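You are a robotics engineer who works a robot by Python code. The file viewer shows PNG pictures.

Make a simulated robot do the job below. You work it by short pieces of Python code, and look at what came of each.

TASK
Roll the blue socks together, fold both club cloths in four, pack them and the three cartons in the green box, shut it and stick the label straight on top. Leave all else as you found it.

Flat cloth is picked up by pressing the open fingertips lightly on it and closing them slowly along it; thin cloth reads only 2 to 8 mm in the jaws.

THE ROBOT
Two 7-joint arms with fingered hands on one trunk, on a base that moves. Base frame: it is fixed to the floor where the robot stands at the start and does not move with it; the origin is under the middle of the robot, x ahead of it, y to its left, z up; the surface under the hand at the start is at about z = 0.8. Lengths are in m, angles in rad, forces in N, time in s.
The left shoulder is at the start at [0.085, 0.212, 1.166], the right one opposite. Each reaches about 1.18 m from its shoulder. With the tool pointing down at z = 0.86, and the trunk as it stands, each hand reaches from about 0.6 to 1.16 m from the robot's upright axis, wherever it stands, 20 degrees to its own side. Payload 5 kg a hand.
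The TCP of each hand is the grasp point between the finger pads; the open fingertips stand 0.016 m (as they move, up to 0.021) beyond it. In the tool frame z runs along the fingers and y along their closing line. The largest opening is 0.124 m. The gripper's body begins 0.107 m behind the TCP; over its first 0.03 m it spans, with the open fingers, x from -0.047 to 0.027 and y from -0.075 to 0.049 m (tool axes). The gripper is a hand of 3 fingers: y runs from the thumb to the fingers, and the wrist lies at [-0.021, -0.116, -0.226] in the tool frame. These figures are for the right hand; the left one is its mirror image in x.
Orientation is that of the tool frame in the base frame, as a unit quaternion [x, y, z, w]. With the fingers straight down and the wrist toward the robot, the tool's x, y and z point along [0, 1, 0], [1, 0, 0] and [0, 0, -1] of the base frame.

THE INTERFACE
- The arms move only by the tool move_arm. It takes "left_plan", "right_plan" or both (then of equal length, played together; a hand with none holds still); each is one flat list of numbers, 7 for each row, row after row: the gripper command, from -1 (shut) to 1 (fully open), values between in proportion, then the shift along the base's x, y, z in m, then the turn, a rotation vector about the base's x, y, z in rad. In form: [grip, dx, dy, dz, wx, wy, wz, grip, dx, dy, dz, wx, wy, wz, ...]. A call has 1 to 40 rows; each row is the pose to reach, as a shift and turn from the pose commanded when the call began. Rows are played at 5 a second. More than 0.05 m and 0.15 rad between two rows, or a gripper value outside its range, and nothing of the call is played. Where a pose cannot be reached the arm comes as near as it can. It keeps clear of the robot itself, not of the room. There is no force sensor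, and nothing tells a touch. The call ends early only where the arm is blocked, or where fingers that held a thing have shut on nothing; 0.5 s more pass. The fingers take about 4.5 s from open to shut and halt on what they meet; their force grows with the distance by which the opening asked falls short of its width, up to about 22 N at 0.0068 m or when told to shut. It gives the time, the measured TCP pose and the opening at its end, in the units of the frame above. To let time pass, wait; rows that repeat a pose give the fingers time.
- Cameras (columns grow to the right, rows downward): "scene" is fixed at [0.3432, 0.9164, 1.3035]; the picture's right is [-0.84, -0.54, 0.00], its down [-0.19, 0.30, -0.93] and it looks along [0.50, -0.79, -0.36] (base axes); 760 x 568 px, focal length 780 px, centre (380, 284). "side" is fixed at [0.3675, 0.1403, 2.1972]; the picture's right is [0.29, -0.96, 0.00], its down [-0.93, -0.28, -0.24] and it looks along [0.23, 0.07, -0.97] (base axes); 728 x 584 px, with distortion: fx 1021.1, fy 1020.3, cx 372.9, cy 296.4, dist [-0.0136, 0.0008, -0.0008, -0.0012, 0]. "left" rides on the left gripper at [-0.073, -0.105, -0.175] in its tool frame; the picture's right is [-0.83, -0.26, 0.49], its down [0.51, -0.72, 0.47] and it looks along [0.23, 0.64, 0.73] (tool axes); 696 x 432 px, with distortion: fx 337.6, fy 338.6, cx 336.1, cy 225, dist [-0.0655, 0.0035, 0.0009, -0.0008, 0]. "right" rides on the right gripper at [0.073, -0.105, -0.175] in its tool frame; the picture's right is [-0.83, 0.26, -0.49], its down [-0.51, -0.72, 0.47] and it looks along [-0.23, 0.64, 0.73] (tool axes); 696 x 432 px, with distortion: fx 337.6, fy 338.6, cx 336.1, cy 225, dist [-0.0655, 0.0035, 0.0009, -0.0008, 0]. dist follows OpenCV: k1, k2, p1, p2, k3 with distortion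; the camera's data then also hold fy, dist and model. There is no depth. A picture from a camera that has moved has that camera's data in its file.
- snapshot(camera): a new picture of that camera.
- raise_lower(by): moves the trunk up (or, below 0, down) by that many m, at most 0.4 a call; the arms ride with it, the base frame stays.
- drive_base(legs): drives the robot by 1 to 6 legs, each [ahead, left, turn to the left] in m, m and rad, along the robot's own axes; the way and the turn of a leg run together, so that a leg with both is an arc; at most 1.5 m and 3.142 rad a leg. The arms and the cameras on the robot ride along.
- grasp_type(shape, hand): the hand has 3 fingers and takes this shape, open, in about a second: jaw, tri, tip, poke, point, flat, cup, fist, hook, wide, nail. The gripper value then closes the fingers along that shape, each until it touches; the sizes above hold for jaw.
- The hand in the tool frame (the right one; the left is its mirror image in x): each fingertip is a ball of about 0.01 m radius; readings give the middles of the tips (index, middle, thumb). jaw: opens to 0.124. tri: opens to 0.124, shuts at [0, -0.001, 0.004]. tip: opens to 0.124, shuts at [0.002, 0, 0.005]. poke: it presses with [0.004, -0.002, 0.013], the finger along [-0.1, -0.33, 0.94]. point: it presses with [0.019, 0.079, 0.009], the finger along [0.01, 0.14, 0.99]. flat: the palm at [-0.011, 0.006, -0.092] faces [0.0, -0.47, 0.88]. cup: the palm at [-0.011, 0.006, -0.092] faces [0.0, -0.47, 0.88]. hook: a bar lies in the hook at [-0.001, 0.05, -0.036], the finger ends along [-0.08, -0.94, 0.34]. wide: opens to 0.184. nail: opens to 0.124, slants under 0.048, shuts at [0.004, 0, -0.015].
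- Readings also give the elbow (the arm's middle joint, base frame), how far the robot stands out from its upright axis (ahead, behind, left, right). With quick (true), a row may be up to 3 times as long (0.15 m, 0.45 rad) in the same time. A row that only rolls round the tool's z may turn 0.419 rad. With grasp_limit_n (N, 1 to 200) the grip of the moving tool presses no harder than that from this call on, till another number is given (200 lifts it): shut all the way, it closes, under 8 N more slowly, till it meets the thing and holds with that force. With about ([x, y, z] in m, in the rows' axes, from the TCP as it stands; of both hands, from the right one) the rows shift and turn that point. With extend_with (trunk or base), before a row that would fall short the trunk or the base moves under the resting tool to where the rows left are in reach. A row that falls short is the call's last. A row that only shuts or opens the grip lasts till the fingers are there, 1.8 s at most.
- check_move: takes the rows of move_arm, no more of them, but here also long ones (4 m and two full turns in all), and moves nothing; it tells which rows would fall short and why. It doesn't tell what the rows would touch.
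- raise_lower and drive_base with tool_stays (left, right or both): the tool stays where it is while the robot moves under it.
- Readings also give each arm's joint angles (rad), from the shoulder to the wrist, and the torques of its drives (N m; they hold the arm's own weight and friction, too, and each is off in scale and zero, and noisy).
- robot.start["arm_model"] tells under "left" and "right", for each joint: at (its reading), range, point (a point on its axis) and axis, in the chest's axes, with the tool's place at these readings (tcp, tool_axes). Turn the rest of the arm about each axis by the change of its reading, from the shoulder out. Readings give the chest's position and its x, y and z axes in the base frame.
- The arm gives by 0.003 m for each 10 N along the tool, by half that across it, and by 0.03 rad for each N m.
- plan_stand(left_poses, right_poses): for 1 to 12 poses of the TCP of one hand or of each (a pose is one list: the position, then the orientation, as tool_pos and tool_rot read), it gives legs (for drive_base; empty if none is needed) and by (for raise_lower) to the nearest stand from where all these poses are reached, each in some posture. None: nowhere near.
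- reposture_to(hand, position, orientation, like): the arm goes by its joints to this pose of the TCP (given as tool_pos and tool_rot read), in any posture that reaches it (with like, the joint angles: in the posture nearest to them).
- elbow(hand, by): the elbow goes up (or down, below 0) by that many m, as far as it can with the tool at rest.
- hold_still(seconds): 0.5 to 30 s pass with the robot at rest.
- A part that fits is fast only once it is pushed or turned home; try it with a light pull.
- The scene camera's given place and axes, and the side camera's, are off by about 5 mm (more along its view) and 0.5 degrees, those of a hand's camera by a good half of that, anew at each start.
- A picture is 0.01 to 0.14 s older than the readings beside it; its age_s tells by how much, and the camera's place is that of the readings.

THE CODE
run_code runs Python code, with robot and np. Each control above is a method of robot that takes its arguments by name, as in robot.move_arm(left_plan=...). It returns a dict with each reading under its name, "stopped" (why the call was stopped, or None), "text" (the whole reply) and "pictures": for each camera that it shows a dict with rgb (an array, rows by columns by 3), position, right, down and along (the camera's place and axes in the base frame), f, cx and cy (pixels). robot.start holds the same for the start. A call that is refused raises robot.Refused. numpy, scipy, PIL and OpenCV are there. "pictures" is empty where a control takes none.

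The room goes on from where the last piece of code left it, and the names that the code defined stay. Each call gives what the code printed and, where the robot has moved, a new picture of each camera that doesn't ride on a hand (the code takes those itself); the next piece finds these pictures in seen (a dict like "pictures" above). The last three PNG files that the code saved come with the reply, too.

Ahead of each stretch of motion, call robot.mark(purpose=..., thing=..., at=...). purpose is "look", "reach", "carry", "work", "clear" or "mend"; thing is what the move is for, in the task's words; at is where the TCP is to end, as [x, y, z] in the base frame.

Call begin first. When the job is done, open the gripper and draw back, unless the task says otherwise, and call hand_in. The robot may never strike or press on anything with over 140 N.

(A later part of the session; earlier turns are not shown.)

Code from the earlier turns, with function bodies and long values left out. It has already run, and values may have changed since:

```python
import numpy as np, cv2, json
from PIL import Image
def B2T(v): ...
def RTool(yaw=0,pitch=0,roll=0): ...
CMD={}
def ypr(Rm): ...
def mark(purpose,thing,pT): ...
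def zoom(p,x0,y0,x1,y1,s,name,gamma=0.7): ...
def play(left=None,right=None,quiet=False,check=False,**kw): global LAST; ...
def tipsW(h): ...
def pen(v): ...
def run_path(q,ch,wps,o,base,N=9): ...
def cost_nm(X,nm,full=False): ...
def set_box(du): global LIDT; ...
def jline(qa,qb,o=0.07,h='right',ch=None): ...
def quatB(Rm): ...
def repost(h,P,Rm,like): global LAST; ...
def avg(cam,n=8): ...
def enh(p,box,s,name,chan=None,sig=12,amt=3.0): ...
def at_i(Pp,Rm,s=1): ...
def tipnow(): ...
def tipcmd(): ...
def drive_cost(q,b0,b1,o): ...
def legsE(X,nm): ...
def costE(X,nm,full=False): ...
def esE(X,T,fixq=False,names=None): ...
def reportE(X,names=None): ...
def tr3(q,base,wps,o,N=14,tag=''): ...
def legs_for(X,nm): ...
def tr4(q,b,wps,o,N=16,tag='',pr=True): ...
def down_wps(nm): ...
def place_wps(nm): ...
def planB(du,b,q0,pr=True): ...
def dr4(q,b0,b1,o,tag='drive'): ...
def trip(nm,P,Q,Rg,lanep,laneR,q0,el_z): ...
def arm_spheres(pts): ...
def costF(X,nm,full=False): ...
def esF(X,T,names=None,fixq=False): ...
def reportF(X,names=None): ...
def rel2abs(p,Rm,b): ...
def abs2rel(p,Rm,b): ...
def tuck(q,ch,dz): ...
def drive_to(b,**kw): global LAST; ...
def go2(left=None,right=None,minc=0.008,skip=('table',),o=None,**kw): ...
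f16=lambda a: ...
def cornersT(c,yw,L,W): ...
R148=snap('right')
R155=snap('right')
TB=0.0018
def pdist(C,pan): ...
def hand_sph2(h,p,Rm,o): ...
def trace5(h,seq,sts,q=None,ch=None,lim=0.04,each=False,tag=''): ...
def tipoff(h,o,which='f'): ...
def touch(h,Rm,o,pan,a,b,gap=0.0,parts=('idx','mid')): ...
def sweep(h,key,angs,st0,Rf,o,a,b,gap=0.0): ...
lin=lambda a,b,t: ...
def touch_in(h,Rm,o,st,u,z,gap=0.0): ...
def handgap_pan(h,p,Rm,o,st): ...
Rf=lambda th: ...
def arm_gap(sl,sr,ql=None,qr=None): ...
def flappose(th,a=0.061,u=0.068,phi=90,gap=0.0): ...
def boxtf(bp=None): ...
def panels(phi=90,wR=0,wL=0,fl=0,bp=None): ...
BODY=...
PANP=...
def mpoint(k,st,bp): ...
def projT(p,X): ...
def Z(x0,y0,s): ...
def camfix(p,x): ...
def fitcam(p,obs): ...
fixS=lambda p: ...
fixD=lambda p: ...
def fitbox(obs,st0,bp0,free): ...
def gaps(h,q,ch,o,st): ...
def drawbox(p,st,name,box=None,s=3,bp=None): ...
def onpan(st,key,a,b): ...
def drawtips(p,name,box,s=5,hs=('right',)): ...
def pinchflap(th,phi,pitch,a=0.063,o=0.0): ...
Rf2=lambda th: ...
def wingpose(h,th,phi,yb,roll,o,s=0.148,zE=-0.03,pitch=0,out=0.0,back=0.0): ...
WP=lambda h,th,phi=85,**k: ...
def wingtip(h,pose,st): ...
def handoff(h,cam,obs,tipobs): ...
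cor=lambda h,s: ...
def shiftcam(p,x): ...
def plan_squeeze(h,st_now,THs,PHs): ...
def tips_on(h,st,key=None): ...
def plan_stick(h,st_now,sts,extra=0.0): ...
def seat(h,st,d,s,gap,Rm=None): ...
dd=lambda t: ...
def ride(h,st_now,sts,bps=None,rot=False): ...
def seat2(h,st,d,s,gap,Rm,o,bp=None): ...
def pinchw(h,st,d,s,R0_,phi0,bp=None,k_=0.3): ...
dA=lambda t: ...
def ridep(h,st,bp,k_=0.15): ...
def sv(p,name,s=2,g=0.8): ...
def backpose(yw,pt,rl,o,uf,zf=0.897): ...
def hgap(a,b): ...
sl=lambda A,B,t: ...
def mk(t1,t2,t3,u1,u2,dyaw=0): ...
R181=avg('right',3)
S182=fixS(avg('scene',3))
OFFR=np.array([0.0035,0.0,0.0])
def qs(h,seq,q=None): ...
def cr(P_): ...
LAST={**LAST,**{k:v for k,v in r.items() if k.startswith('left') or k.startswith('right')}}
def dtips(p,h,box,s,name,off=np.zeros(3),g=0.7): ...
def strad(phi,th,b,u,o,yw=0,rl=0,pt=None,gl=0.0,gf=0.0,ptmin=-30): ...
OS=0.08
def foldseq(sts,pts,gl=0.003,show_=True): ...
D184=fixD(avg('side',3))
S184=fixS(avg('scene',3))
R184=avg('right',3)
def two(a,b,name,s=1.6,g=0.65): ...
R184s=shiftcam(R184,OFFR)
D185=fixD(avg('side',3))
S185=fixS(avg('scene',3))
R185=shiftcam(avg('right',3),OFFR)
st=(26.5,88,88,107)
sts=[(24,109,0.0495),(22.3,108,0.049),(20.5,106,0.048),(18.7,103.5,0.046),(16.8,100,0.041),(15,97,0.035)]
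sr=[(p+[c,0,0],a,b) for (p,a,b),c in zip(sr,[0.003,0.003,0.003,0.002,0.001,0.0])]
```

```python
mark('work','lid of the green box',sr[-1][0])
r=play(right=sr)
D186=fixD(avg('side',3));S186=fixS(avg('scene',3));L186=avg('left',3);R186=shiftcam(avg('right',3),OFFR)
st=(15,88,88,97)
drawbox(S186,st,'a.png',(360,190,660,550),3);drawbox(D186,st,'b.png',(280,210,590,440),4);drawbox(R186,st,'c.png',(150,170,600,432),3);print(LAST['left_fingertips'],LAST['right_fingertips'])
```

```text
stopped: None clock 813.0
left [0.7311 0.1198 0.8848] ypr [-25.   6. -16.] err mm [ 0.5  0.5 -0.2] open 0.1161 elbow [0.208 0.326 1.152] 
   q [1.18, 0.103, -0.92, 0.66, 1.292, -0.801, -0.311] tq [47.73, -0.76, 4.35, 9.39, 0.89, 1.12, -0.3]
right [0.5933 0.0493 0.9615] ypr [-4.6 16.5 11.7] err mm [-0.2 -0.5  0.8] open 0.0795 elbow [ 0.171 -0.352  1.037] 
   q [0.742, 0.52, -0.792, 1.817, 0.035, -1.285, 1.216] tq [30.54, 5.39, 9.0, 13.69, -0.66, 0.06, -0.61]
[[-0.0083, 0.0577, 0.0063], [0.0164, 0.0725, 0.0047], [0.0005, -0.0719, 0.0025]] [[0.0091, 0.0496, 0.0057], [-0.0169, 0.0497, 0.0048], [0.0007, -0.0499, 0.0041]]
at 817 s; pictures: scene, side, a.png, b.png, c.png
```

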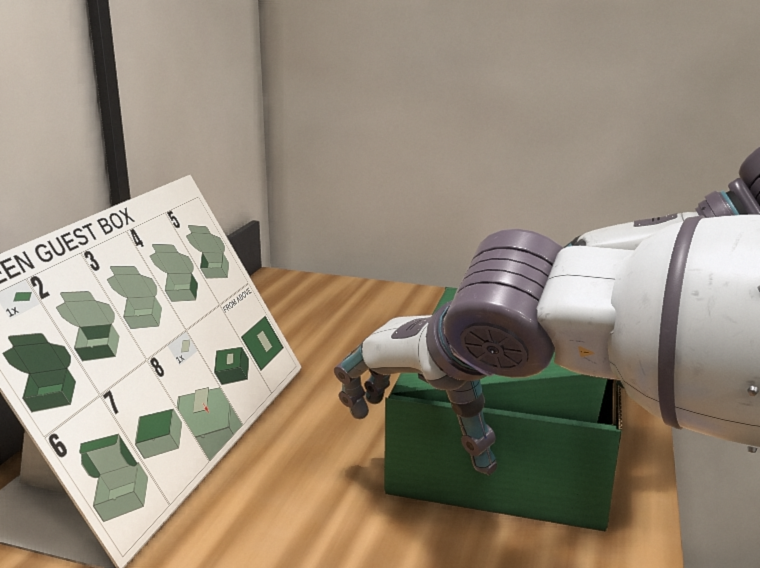

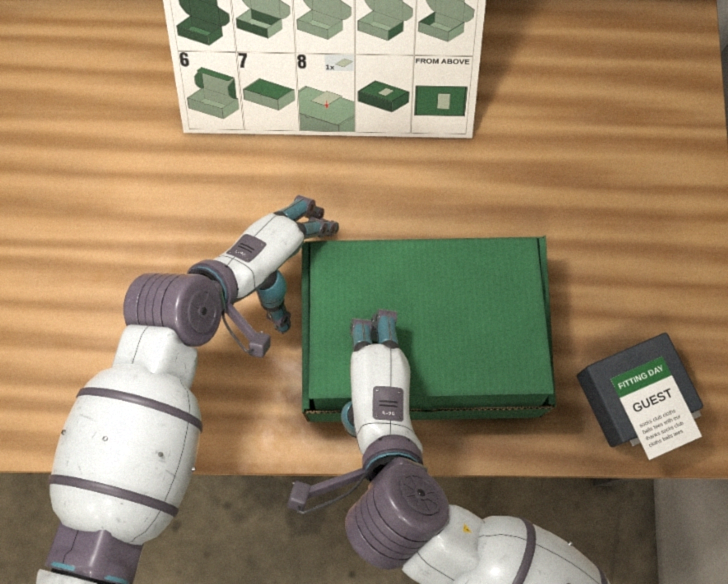

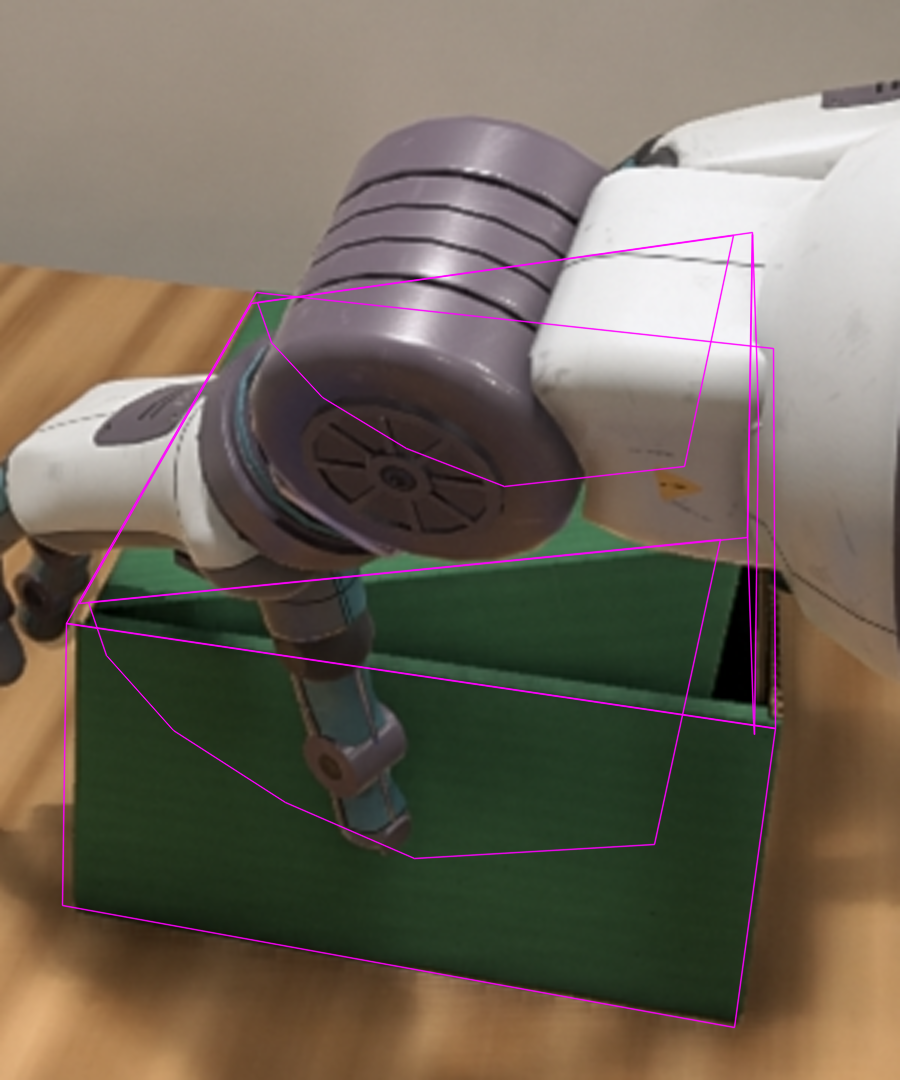

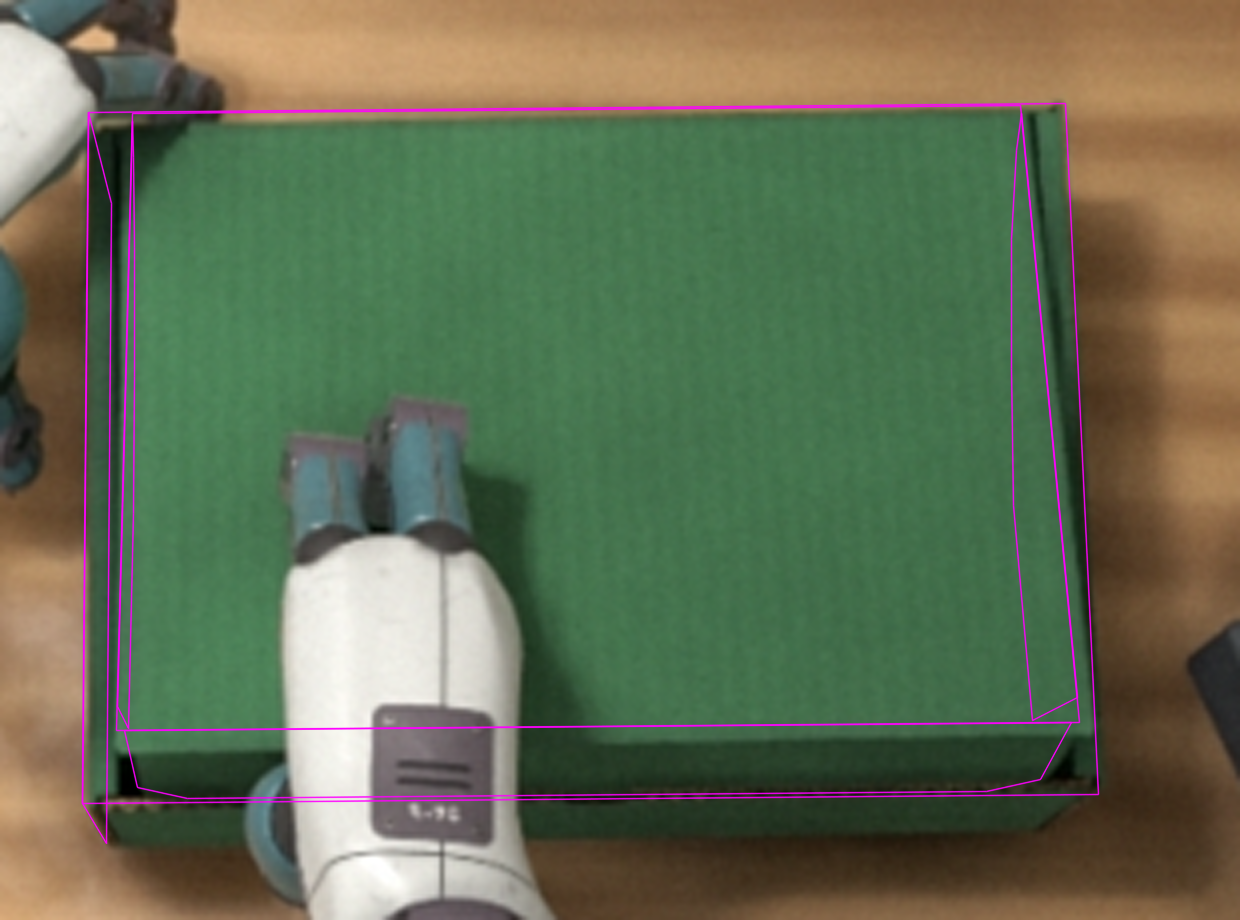

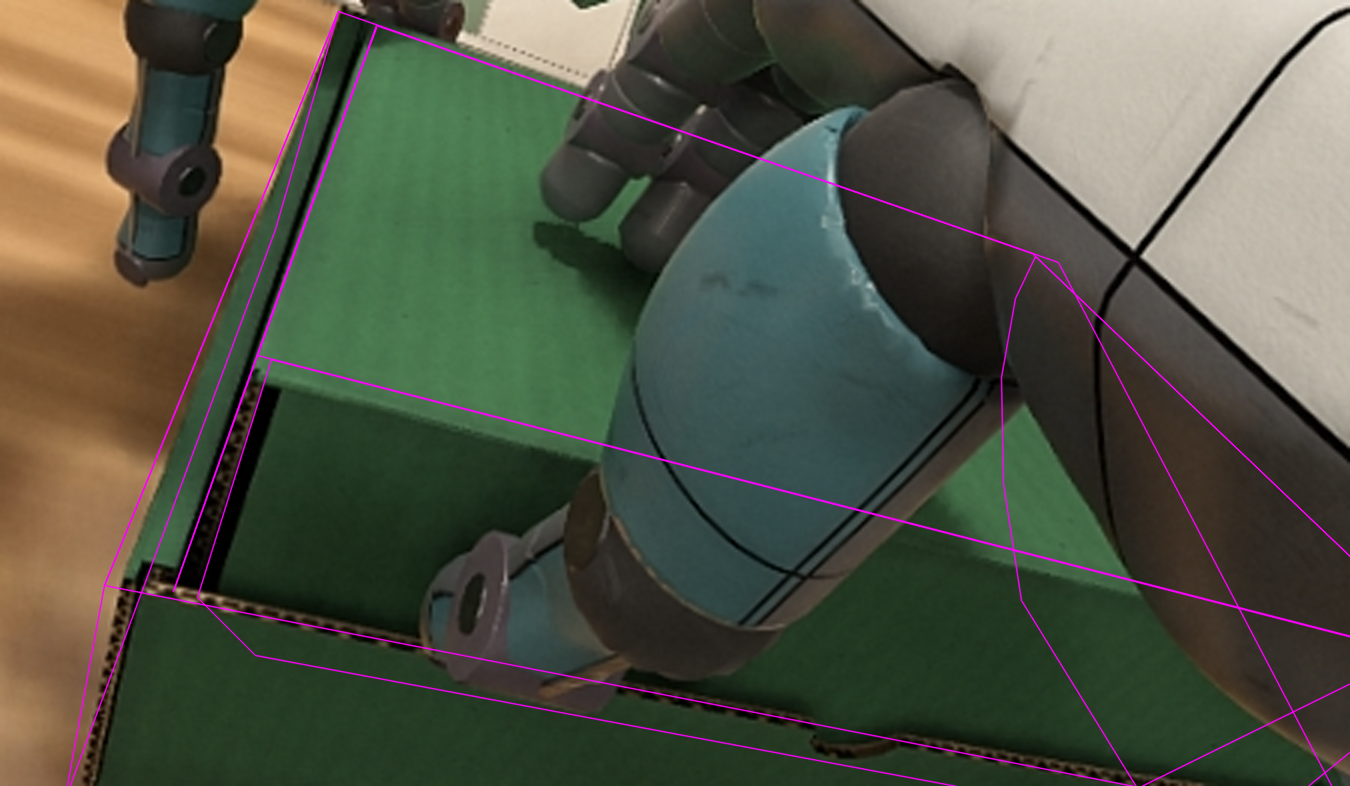

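```python
BP=[-0.0045,-0.011,1.4,0,0]
def lidpress(phi,s,u,yw,pt,rl,o,gap=0.0):
    Ol,e1,e2,m,_=panels(phi)['lid'];Rm=RTool(yw,pt,rl);c=Ol+(u-Ol[1])*e1+s*e2+(0.0105+TB+gap)*m
    t=min((Rm@tipoff('right',o,w) for w in 'im'),key=lambda v:v@m);tm=Rm@tipoff('right',o,'m')
    return (c-tm-m*((t-tm)@m)-OFFR,Rm,o)
Ol,e1,e2,m,_=panels(15)['lid'];tm=tipsW('right')[1]+OFFR;print((tm-Ol)@e2,(tm-Ol)@m)
sr=[lidpress(ph,0.139,0.028,-5,pt,rl,OS,-0.001) for ph,pt,rl in [(12.5,12,10.5),(10,8.5,9),(7.5,5.5,7.5),(5,2.5,6),(2.5,0.5,5),(0.8,-1,4),(-0.3,-2,3)]]
for p,Rm,o in sr: print(np.round(p,4),ypr(Rm),'thumb',np.round(p+OFFR+Rm@tipoff('right',o,'t'),4),'mid',np.round(p+OFFR+Rm@tipoff('right',o,'m'),4))
trace5('right',sr,(0,88,88,90),lim=0.05);g=arm_gap([tuple(CMD['left'])]*len(sr),sr);print(g)
if g>0.02:
    mark('work','lid of the green box',sr[-1][0])
    r=play(right=sr)
    D187=fixD(avg('side',3));S187=fixS(avg('scene',3));L187=avg('left',3);R187=shiftcam(avg('right',3),OFFR)
    st=(0,88,88,88)
    drawbox(S187,st,'a.png',(360,190,660,550),3);drawbox(D187,st,'b.png',(280,210,590,440),4);two(L187,R187,'c.png');print(LAST['left_fingertips'],LAST['right_fingertips'])
```

```text
0.13814181540342352 0.012012363972712381
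[0.5887 0.046  0.9575] [-5.  12.  10.5] thumb [0.5424 0.0529 0.9439] mid [0.6413 0.0247 0.9611]
[0.5867 0.0454 0.9542] [-5.   8.5  9. ] thumb [0.5396 0.0515 0.9437] mid [0.6396 0.0247 0.9553]
[0.5852 0.045  0.9505] [-5.   5.5  7.5] thumb [0.5375 0.0506 0.9426] mid [0.6382 0.0247 0.9493]
[0.584  0.0447 0.9468] [-5.   2.5  6. ] thumb [0.5359 0.0498 0.9416] mid [0.6371 0.0246 0.9434]
[0.5832 0.0446 0.9423] [-5.   0.5  5. ] thumb [0.5349 0.0494 0.9388] mid [0.6362 0.0246 0.9374]
[0.5829 0.0446 0.9392] [-5. -1.  4.] thumb [0.5345 0.0493 0.9371] mid [0.6357 0.0246 0.9332]
[0.5827 0.0446 0.9372] [-5. -2.  3.] thumb [0.5344 0.0492 0.936 ] mid [0.6355 0.0246 0.9306]
   right [ 0.86  0.47 -0.8   1.68  0.33 -1.5   1.03] elb [ 0.21 -0.32  1.06] err 0.0003 marg 0.51 q6 -1.33 dq 0.09 {'lid': (-0.002, 'mid0'), 'wL': (0.05, 'idx0'), 'flap': (0.016, 'thb0'), 'bF': (0.01, 'thb0'), 'bL': (0.047, 'thb0')}
0.06
stopped: None clock 819.2
left [0.7306 0.1198 0.8845] ypr [-25.   6. -16.] err mm [ 0.   0.6 -0.5] open 0.1167 elbow [0.208 0.325 1.153] 
   q [1.178, 0.101, -0.92, 0.654, 1.293, -0.801, -0.316] tq [49.11, 0.47, 4.43, 10.23, 0.74, 1.77, -0.17]
right [0.5828 0.044  0.9377] ypr [-5.  -1.8  2.7] err mm [ 0.1 -0.6  0.5] open 0.0789 elbow [ 0.211 -0.322  1.064] 
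   q [0.86, 0.471, -0.808, 1.676, 0.328, -1.501, 1.028] tq [34.27, 3.52, 8.7, 13.71, -0.53, 0.02, -0.74]
[[-0.0094, 0.0709, 0.0039], [0.0164, 0.0725, 0.0047], [0.0005, -0.0719, 0.0025]] [[0.0091, 0.0496, 0.0057], [-0.0156, 0.0481, 0.0054], [0.0007, -0.0499, 0.0041]]
at 823 s; pictures: scene, side, a.png, b.png, c.png
```

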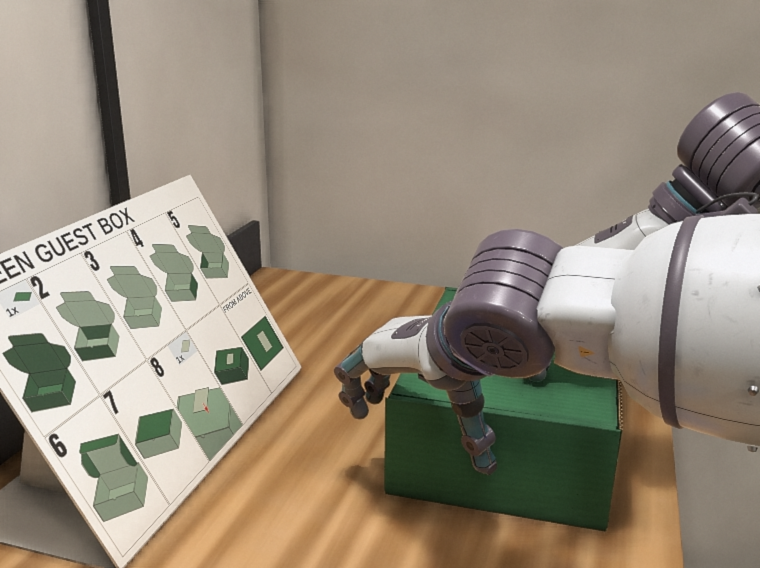

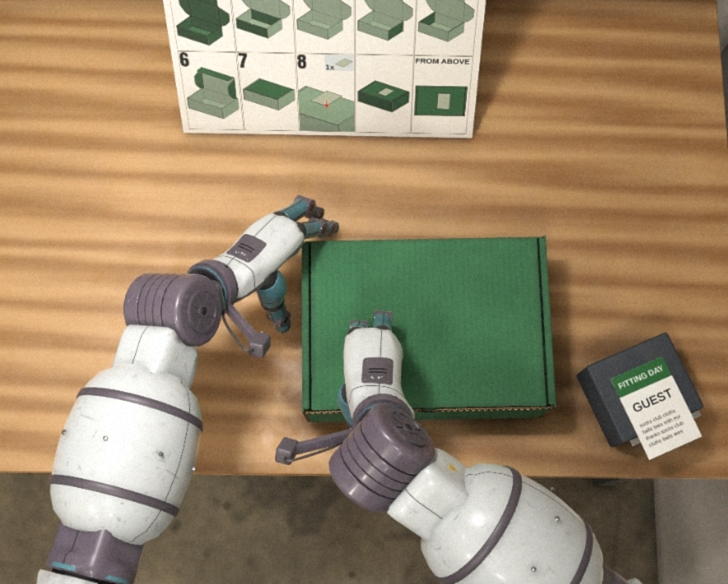

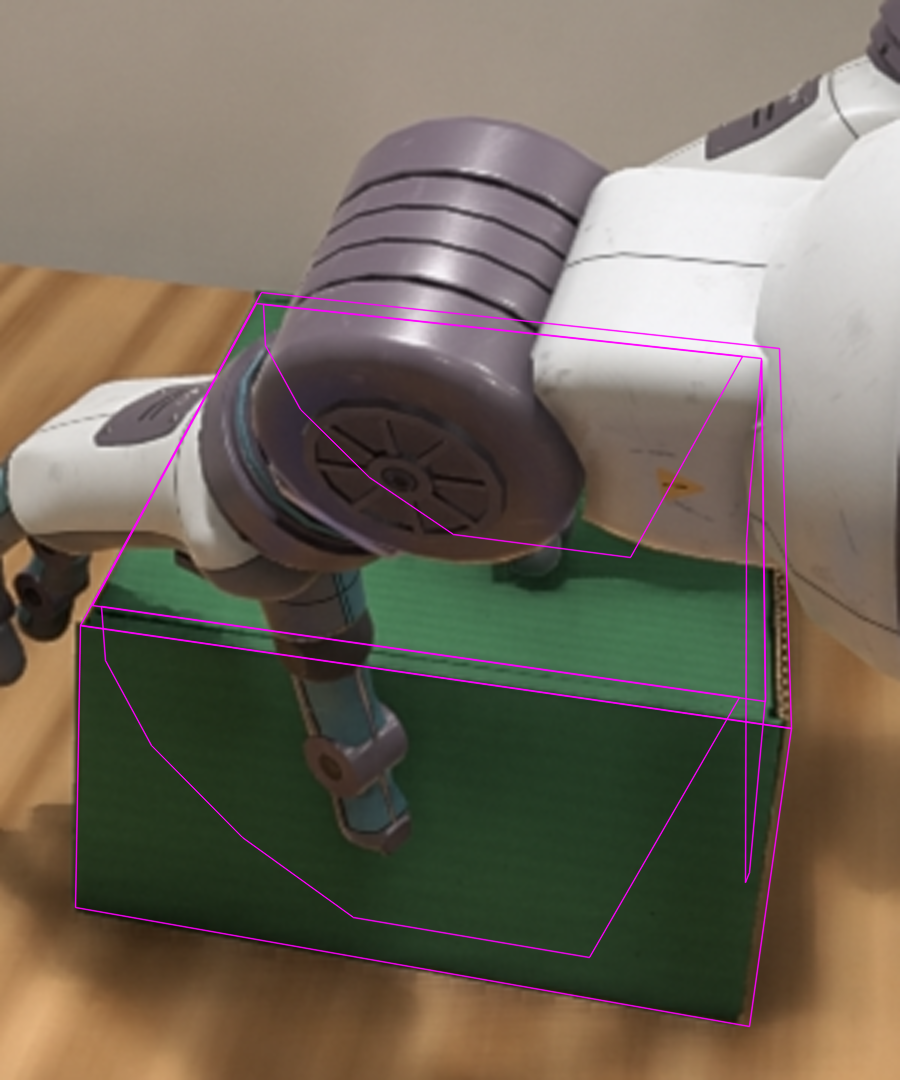

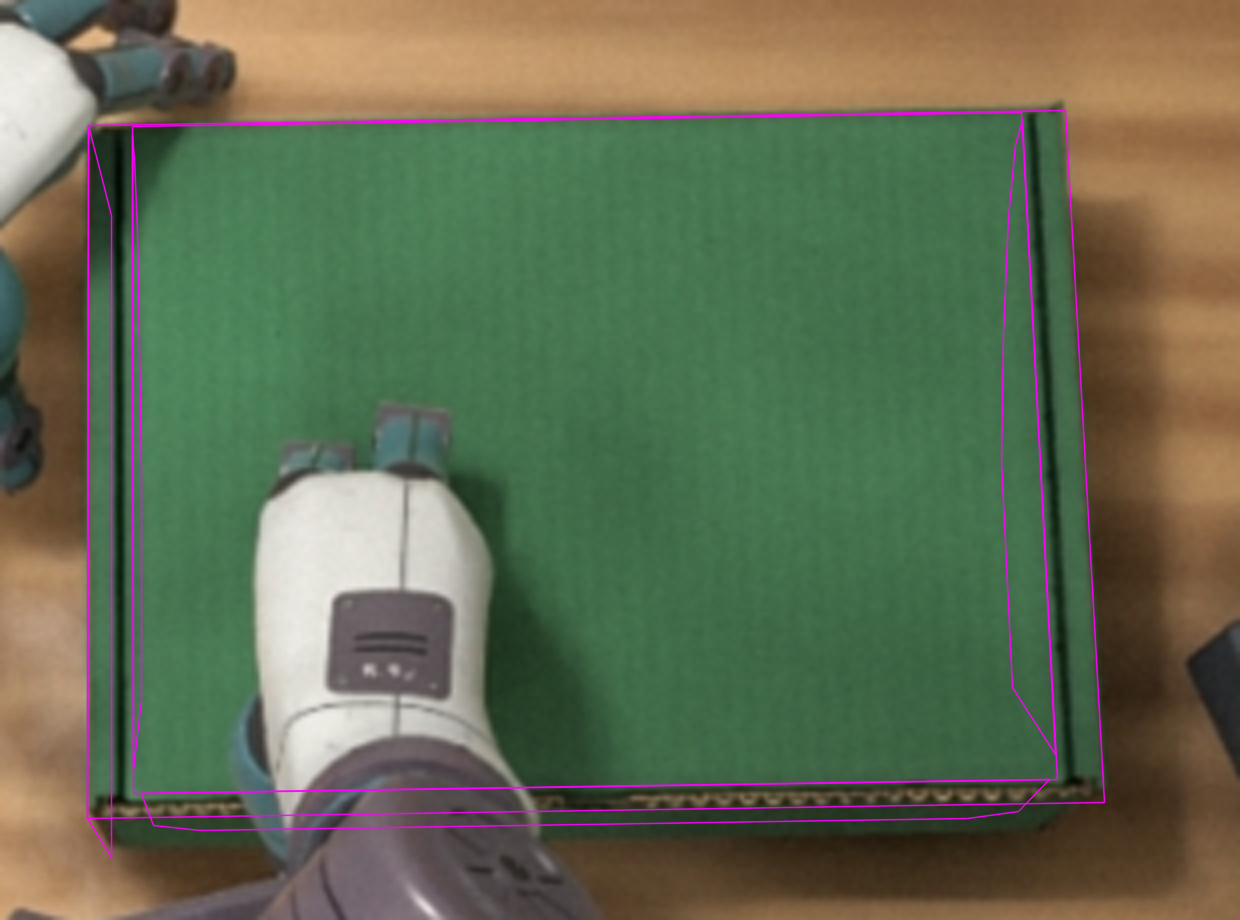

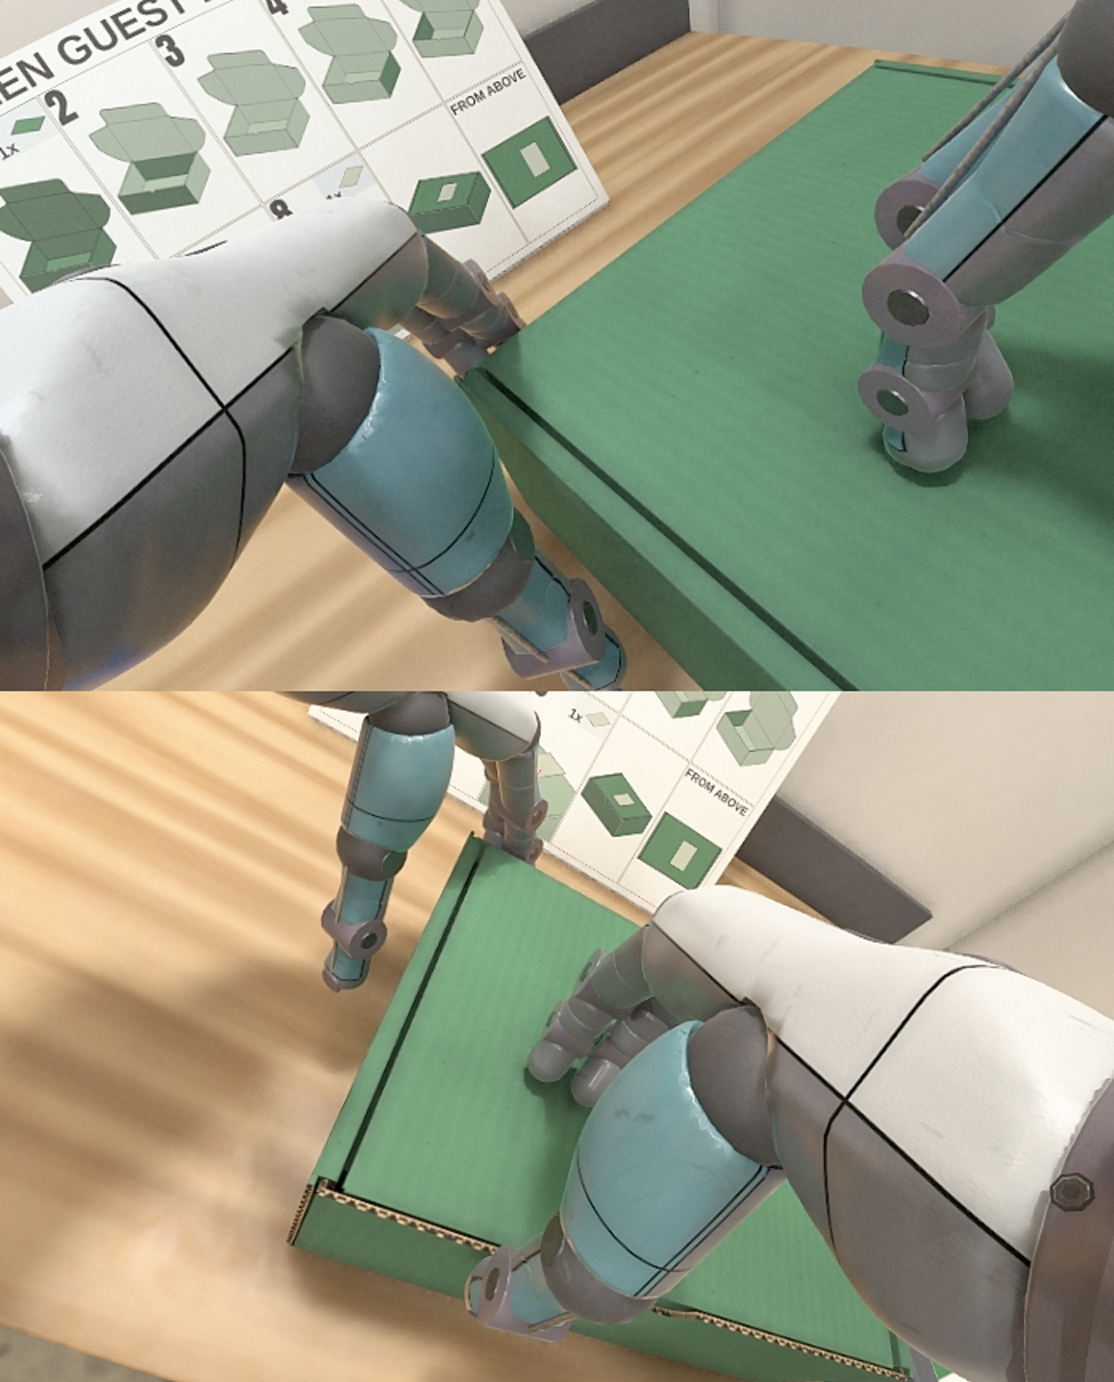

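```python
D188=fixD(avg('side',10))
zoom(D188,560,320,728,475,7,'a.png',0.8)
names=['R148','R155','R142','R145','R113']
ims=[]
for nme in names:
    p=globals()[nme];c=projT(p,np.array([0.58,-0.33,0.87]));print(nme,np.round(B2T(p['position']),3),np.round(c))
    ims.append((255*(np.clip(p['rgb'],0,255)/255.)**0.7).astype('u1'))
ims.append((255*(np.clip(R181['rgb'],0,255)/255.)**0.7).astype('u1'))
Image.fromarray(np.vstack([np.hstack(ims[i:i+2]) for i in (0,2,4)])).save('b.png')
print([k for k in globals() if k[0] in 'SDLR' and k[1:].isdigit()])
```

```text
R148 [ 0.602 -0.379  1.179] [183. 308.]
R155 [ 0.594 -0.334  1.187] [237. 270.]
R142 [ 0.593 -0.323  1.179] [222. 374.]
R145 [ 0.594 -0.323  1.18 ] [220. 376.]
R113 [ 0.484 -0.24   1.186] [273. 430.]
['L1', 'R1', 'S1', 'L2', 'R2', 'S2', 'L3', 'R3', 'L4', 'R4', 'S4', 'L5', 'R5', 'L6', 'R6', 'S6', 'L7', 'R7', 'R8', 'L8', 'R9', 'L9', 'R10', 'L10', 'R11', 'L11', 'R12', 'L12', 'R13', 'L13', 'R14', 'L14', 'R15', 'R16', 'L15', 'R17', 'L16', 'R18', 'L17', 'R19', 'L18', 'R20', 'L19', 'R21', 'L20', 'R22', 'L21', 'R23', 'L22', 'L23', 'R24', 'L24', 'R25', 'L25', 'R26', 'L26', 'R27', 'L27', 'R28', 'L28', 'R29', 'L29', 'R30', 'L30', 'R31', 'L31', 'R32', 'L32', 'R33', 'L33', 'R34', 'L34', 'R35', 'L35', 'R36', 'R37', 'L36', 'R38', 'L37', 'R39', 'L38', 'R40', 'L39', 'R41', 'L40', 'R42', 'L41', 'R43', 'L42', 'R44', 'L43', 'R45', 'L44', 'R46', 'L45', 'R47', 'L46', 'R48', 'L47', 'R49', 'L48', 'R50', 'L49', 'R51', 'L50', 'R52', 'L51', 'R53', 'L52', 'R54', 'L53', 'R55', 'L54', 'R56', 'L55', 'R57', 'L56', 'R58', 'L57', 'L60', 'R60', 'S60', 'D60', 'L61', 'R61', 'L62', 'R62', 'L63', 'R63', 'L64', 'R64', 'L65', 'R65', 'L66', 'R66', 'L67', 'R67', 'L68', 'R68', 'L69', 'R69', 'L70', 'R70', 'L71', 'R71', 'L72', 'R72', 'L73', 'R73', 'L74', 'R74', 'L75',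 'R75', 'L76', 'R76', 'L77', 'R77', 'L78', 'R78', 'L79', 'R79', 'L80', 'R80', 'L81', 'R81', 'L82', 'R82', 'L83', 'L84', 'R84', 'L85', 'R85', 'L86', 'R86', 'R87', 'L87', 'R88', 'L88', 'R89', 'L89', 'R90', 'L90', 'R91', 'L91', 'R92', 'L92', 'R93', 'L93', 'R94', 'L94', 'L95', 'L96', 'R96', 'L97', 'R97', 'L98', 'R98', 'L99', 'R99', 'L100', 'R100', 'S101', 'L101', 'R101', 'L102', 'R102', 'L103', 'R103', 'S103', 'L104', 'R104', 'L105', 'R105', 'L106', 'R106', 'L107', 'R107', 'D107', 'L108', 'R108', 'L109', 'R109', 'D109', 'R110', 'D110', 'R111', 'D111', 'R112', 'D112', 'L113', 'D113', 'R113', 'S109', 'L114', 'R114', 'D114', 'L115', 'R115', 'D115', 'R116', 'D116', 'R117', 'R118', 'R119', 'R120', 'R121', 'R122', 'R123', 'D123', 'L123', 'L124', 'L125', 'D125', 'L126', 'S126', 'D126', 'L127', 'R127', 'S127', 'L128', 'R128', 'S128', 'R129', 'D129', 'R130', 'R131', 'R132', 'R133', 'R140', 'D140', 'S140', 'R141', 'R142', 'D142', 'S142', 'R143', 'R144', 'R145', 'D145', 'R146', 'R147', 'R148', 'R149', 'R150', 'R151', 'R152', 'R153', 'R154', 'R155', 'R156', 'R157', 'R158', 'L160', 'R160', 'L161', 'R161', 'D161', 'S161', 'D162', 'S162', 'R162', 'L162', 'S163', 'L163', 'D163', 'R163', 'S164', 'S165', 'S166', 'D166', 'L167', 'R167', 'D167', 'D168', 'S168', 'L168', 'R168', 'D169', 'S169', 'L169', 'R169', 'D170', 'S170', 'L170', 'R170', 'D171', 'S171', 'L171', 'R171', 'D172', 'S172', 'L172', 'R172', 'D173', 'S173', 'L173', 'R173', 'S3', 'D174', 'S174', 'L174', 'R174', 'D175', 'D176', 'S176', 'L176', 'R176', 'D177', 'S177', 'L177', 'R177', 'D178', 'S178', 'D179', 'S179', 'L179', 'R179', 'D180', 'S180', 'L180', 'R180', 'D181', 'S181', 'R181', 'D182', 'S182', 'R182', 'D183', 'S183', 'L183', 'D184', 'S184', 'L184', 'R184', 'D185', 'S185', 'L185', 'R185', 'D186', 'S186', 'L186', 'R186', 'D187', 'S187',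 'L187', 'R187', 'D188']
at 828 s; pictures: a.png, b.png
```

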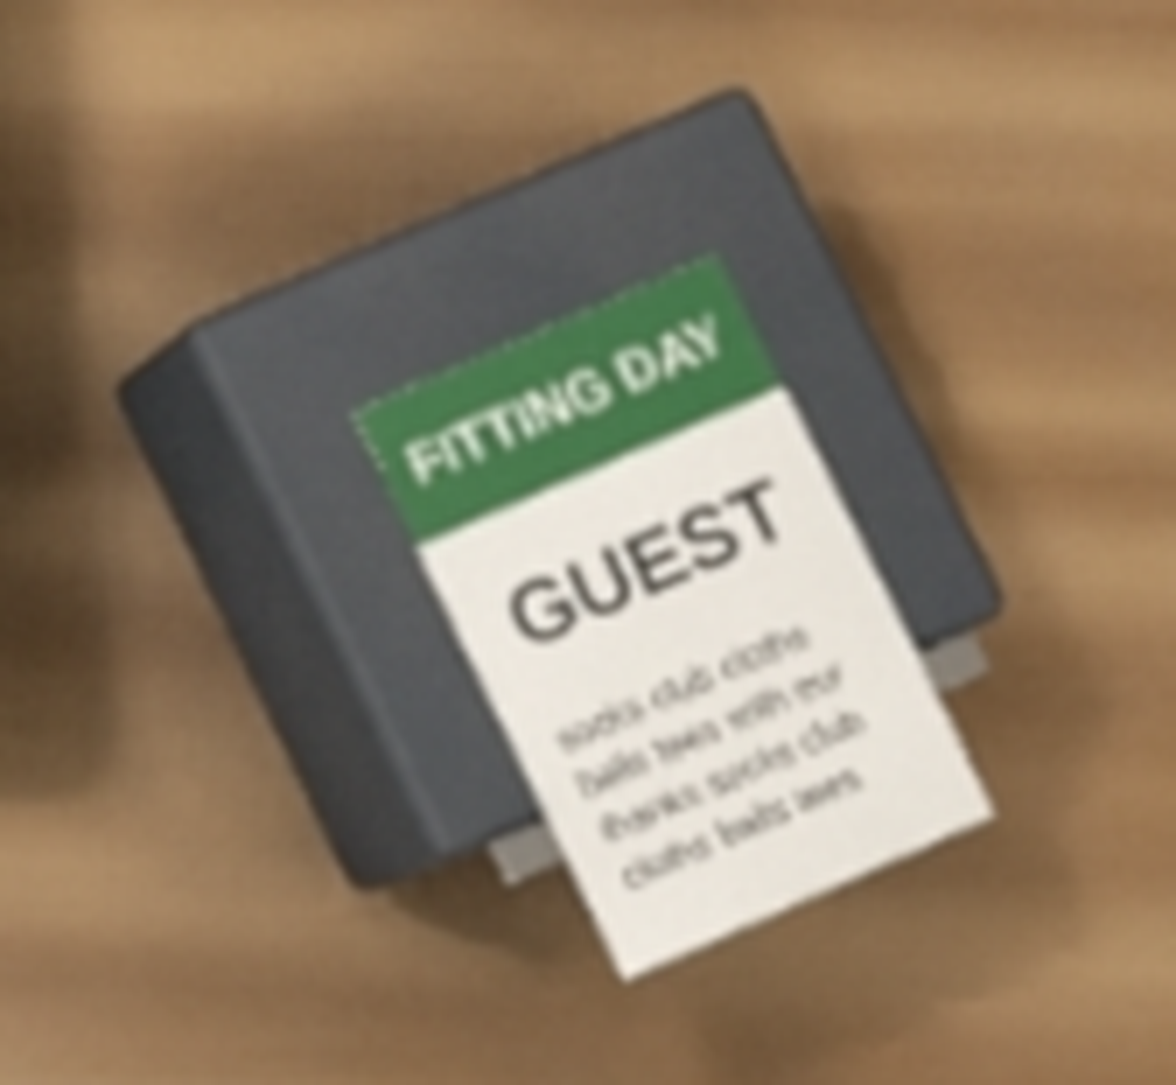

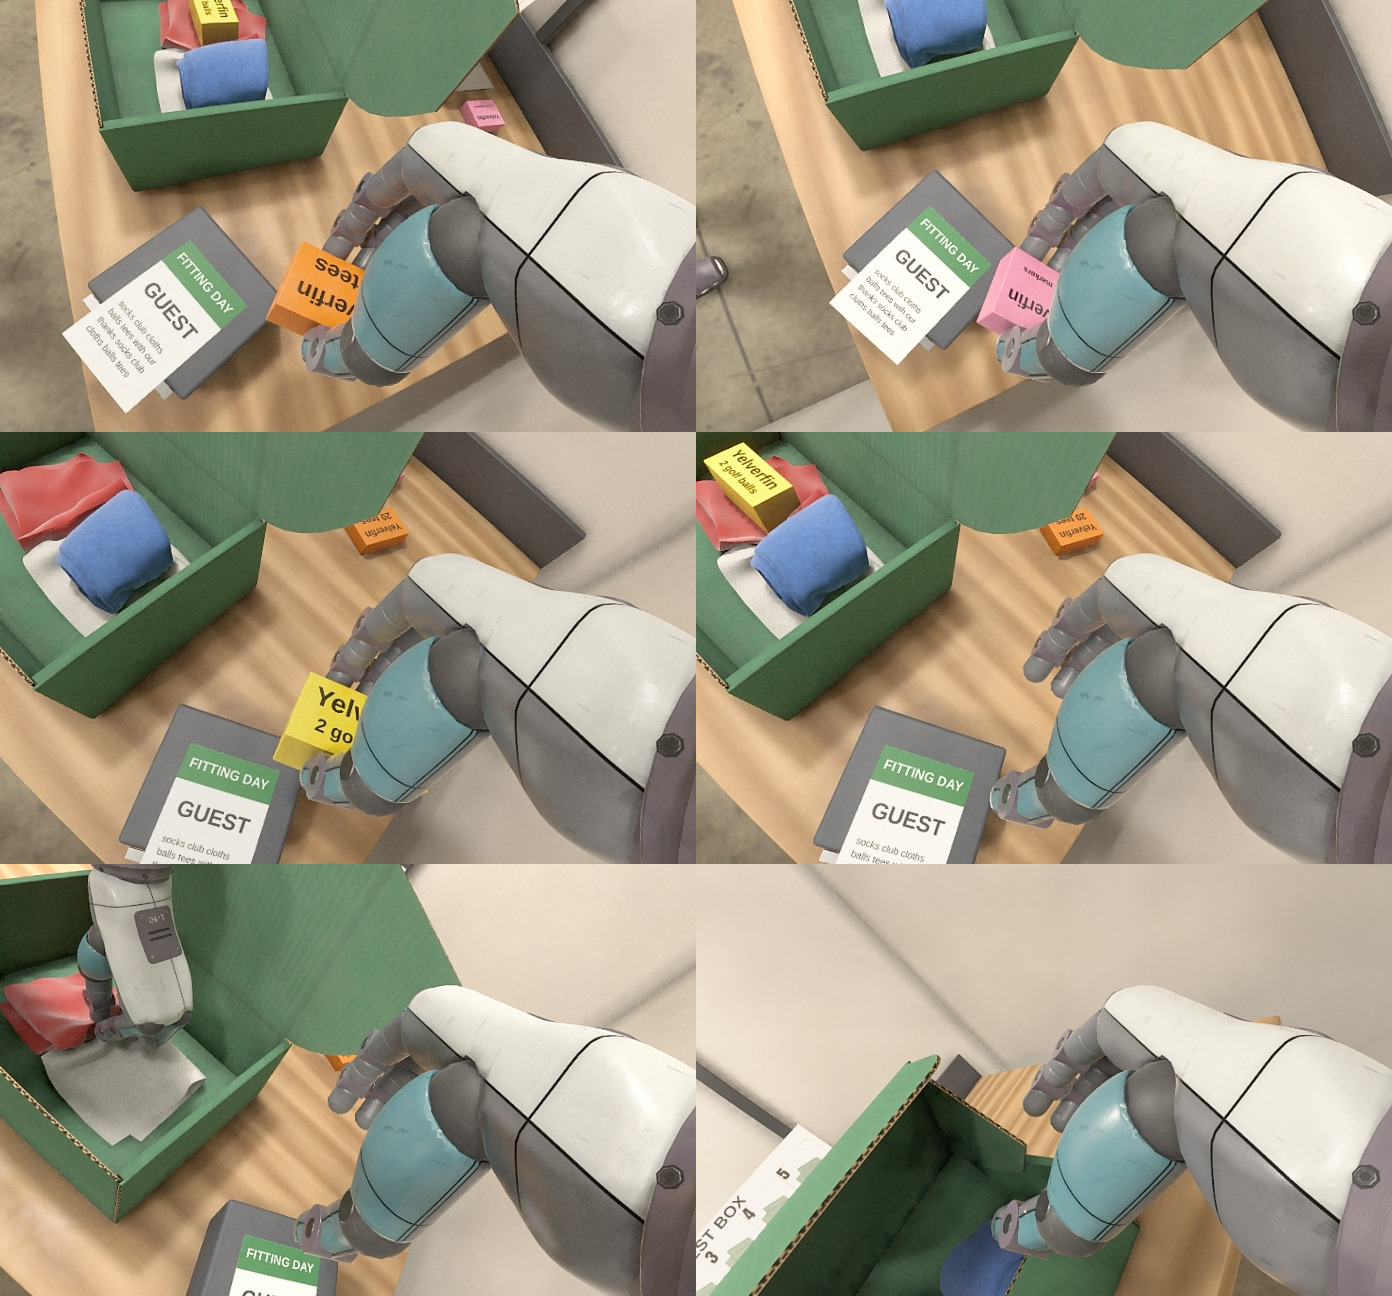

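```python
zoom(R148,50,195,290,425,5,'a.png',1.0);zoom(R155,120,160,330,375,5,'b.png',1.0)
zoom(S182,570,270,680,370,10,'c.png',0.8)
```

```text
at 828 s; pictures: a.png, b.png, c.png
```

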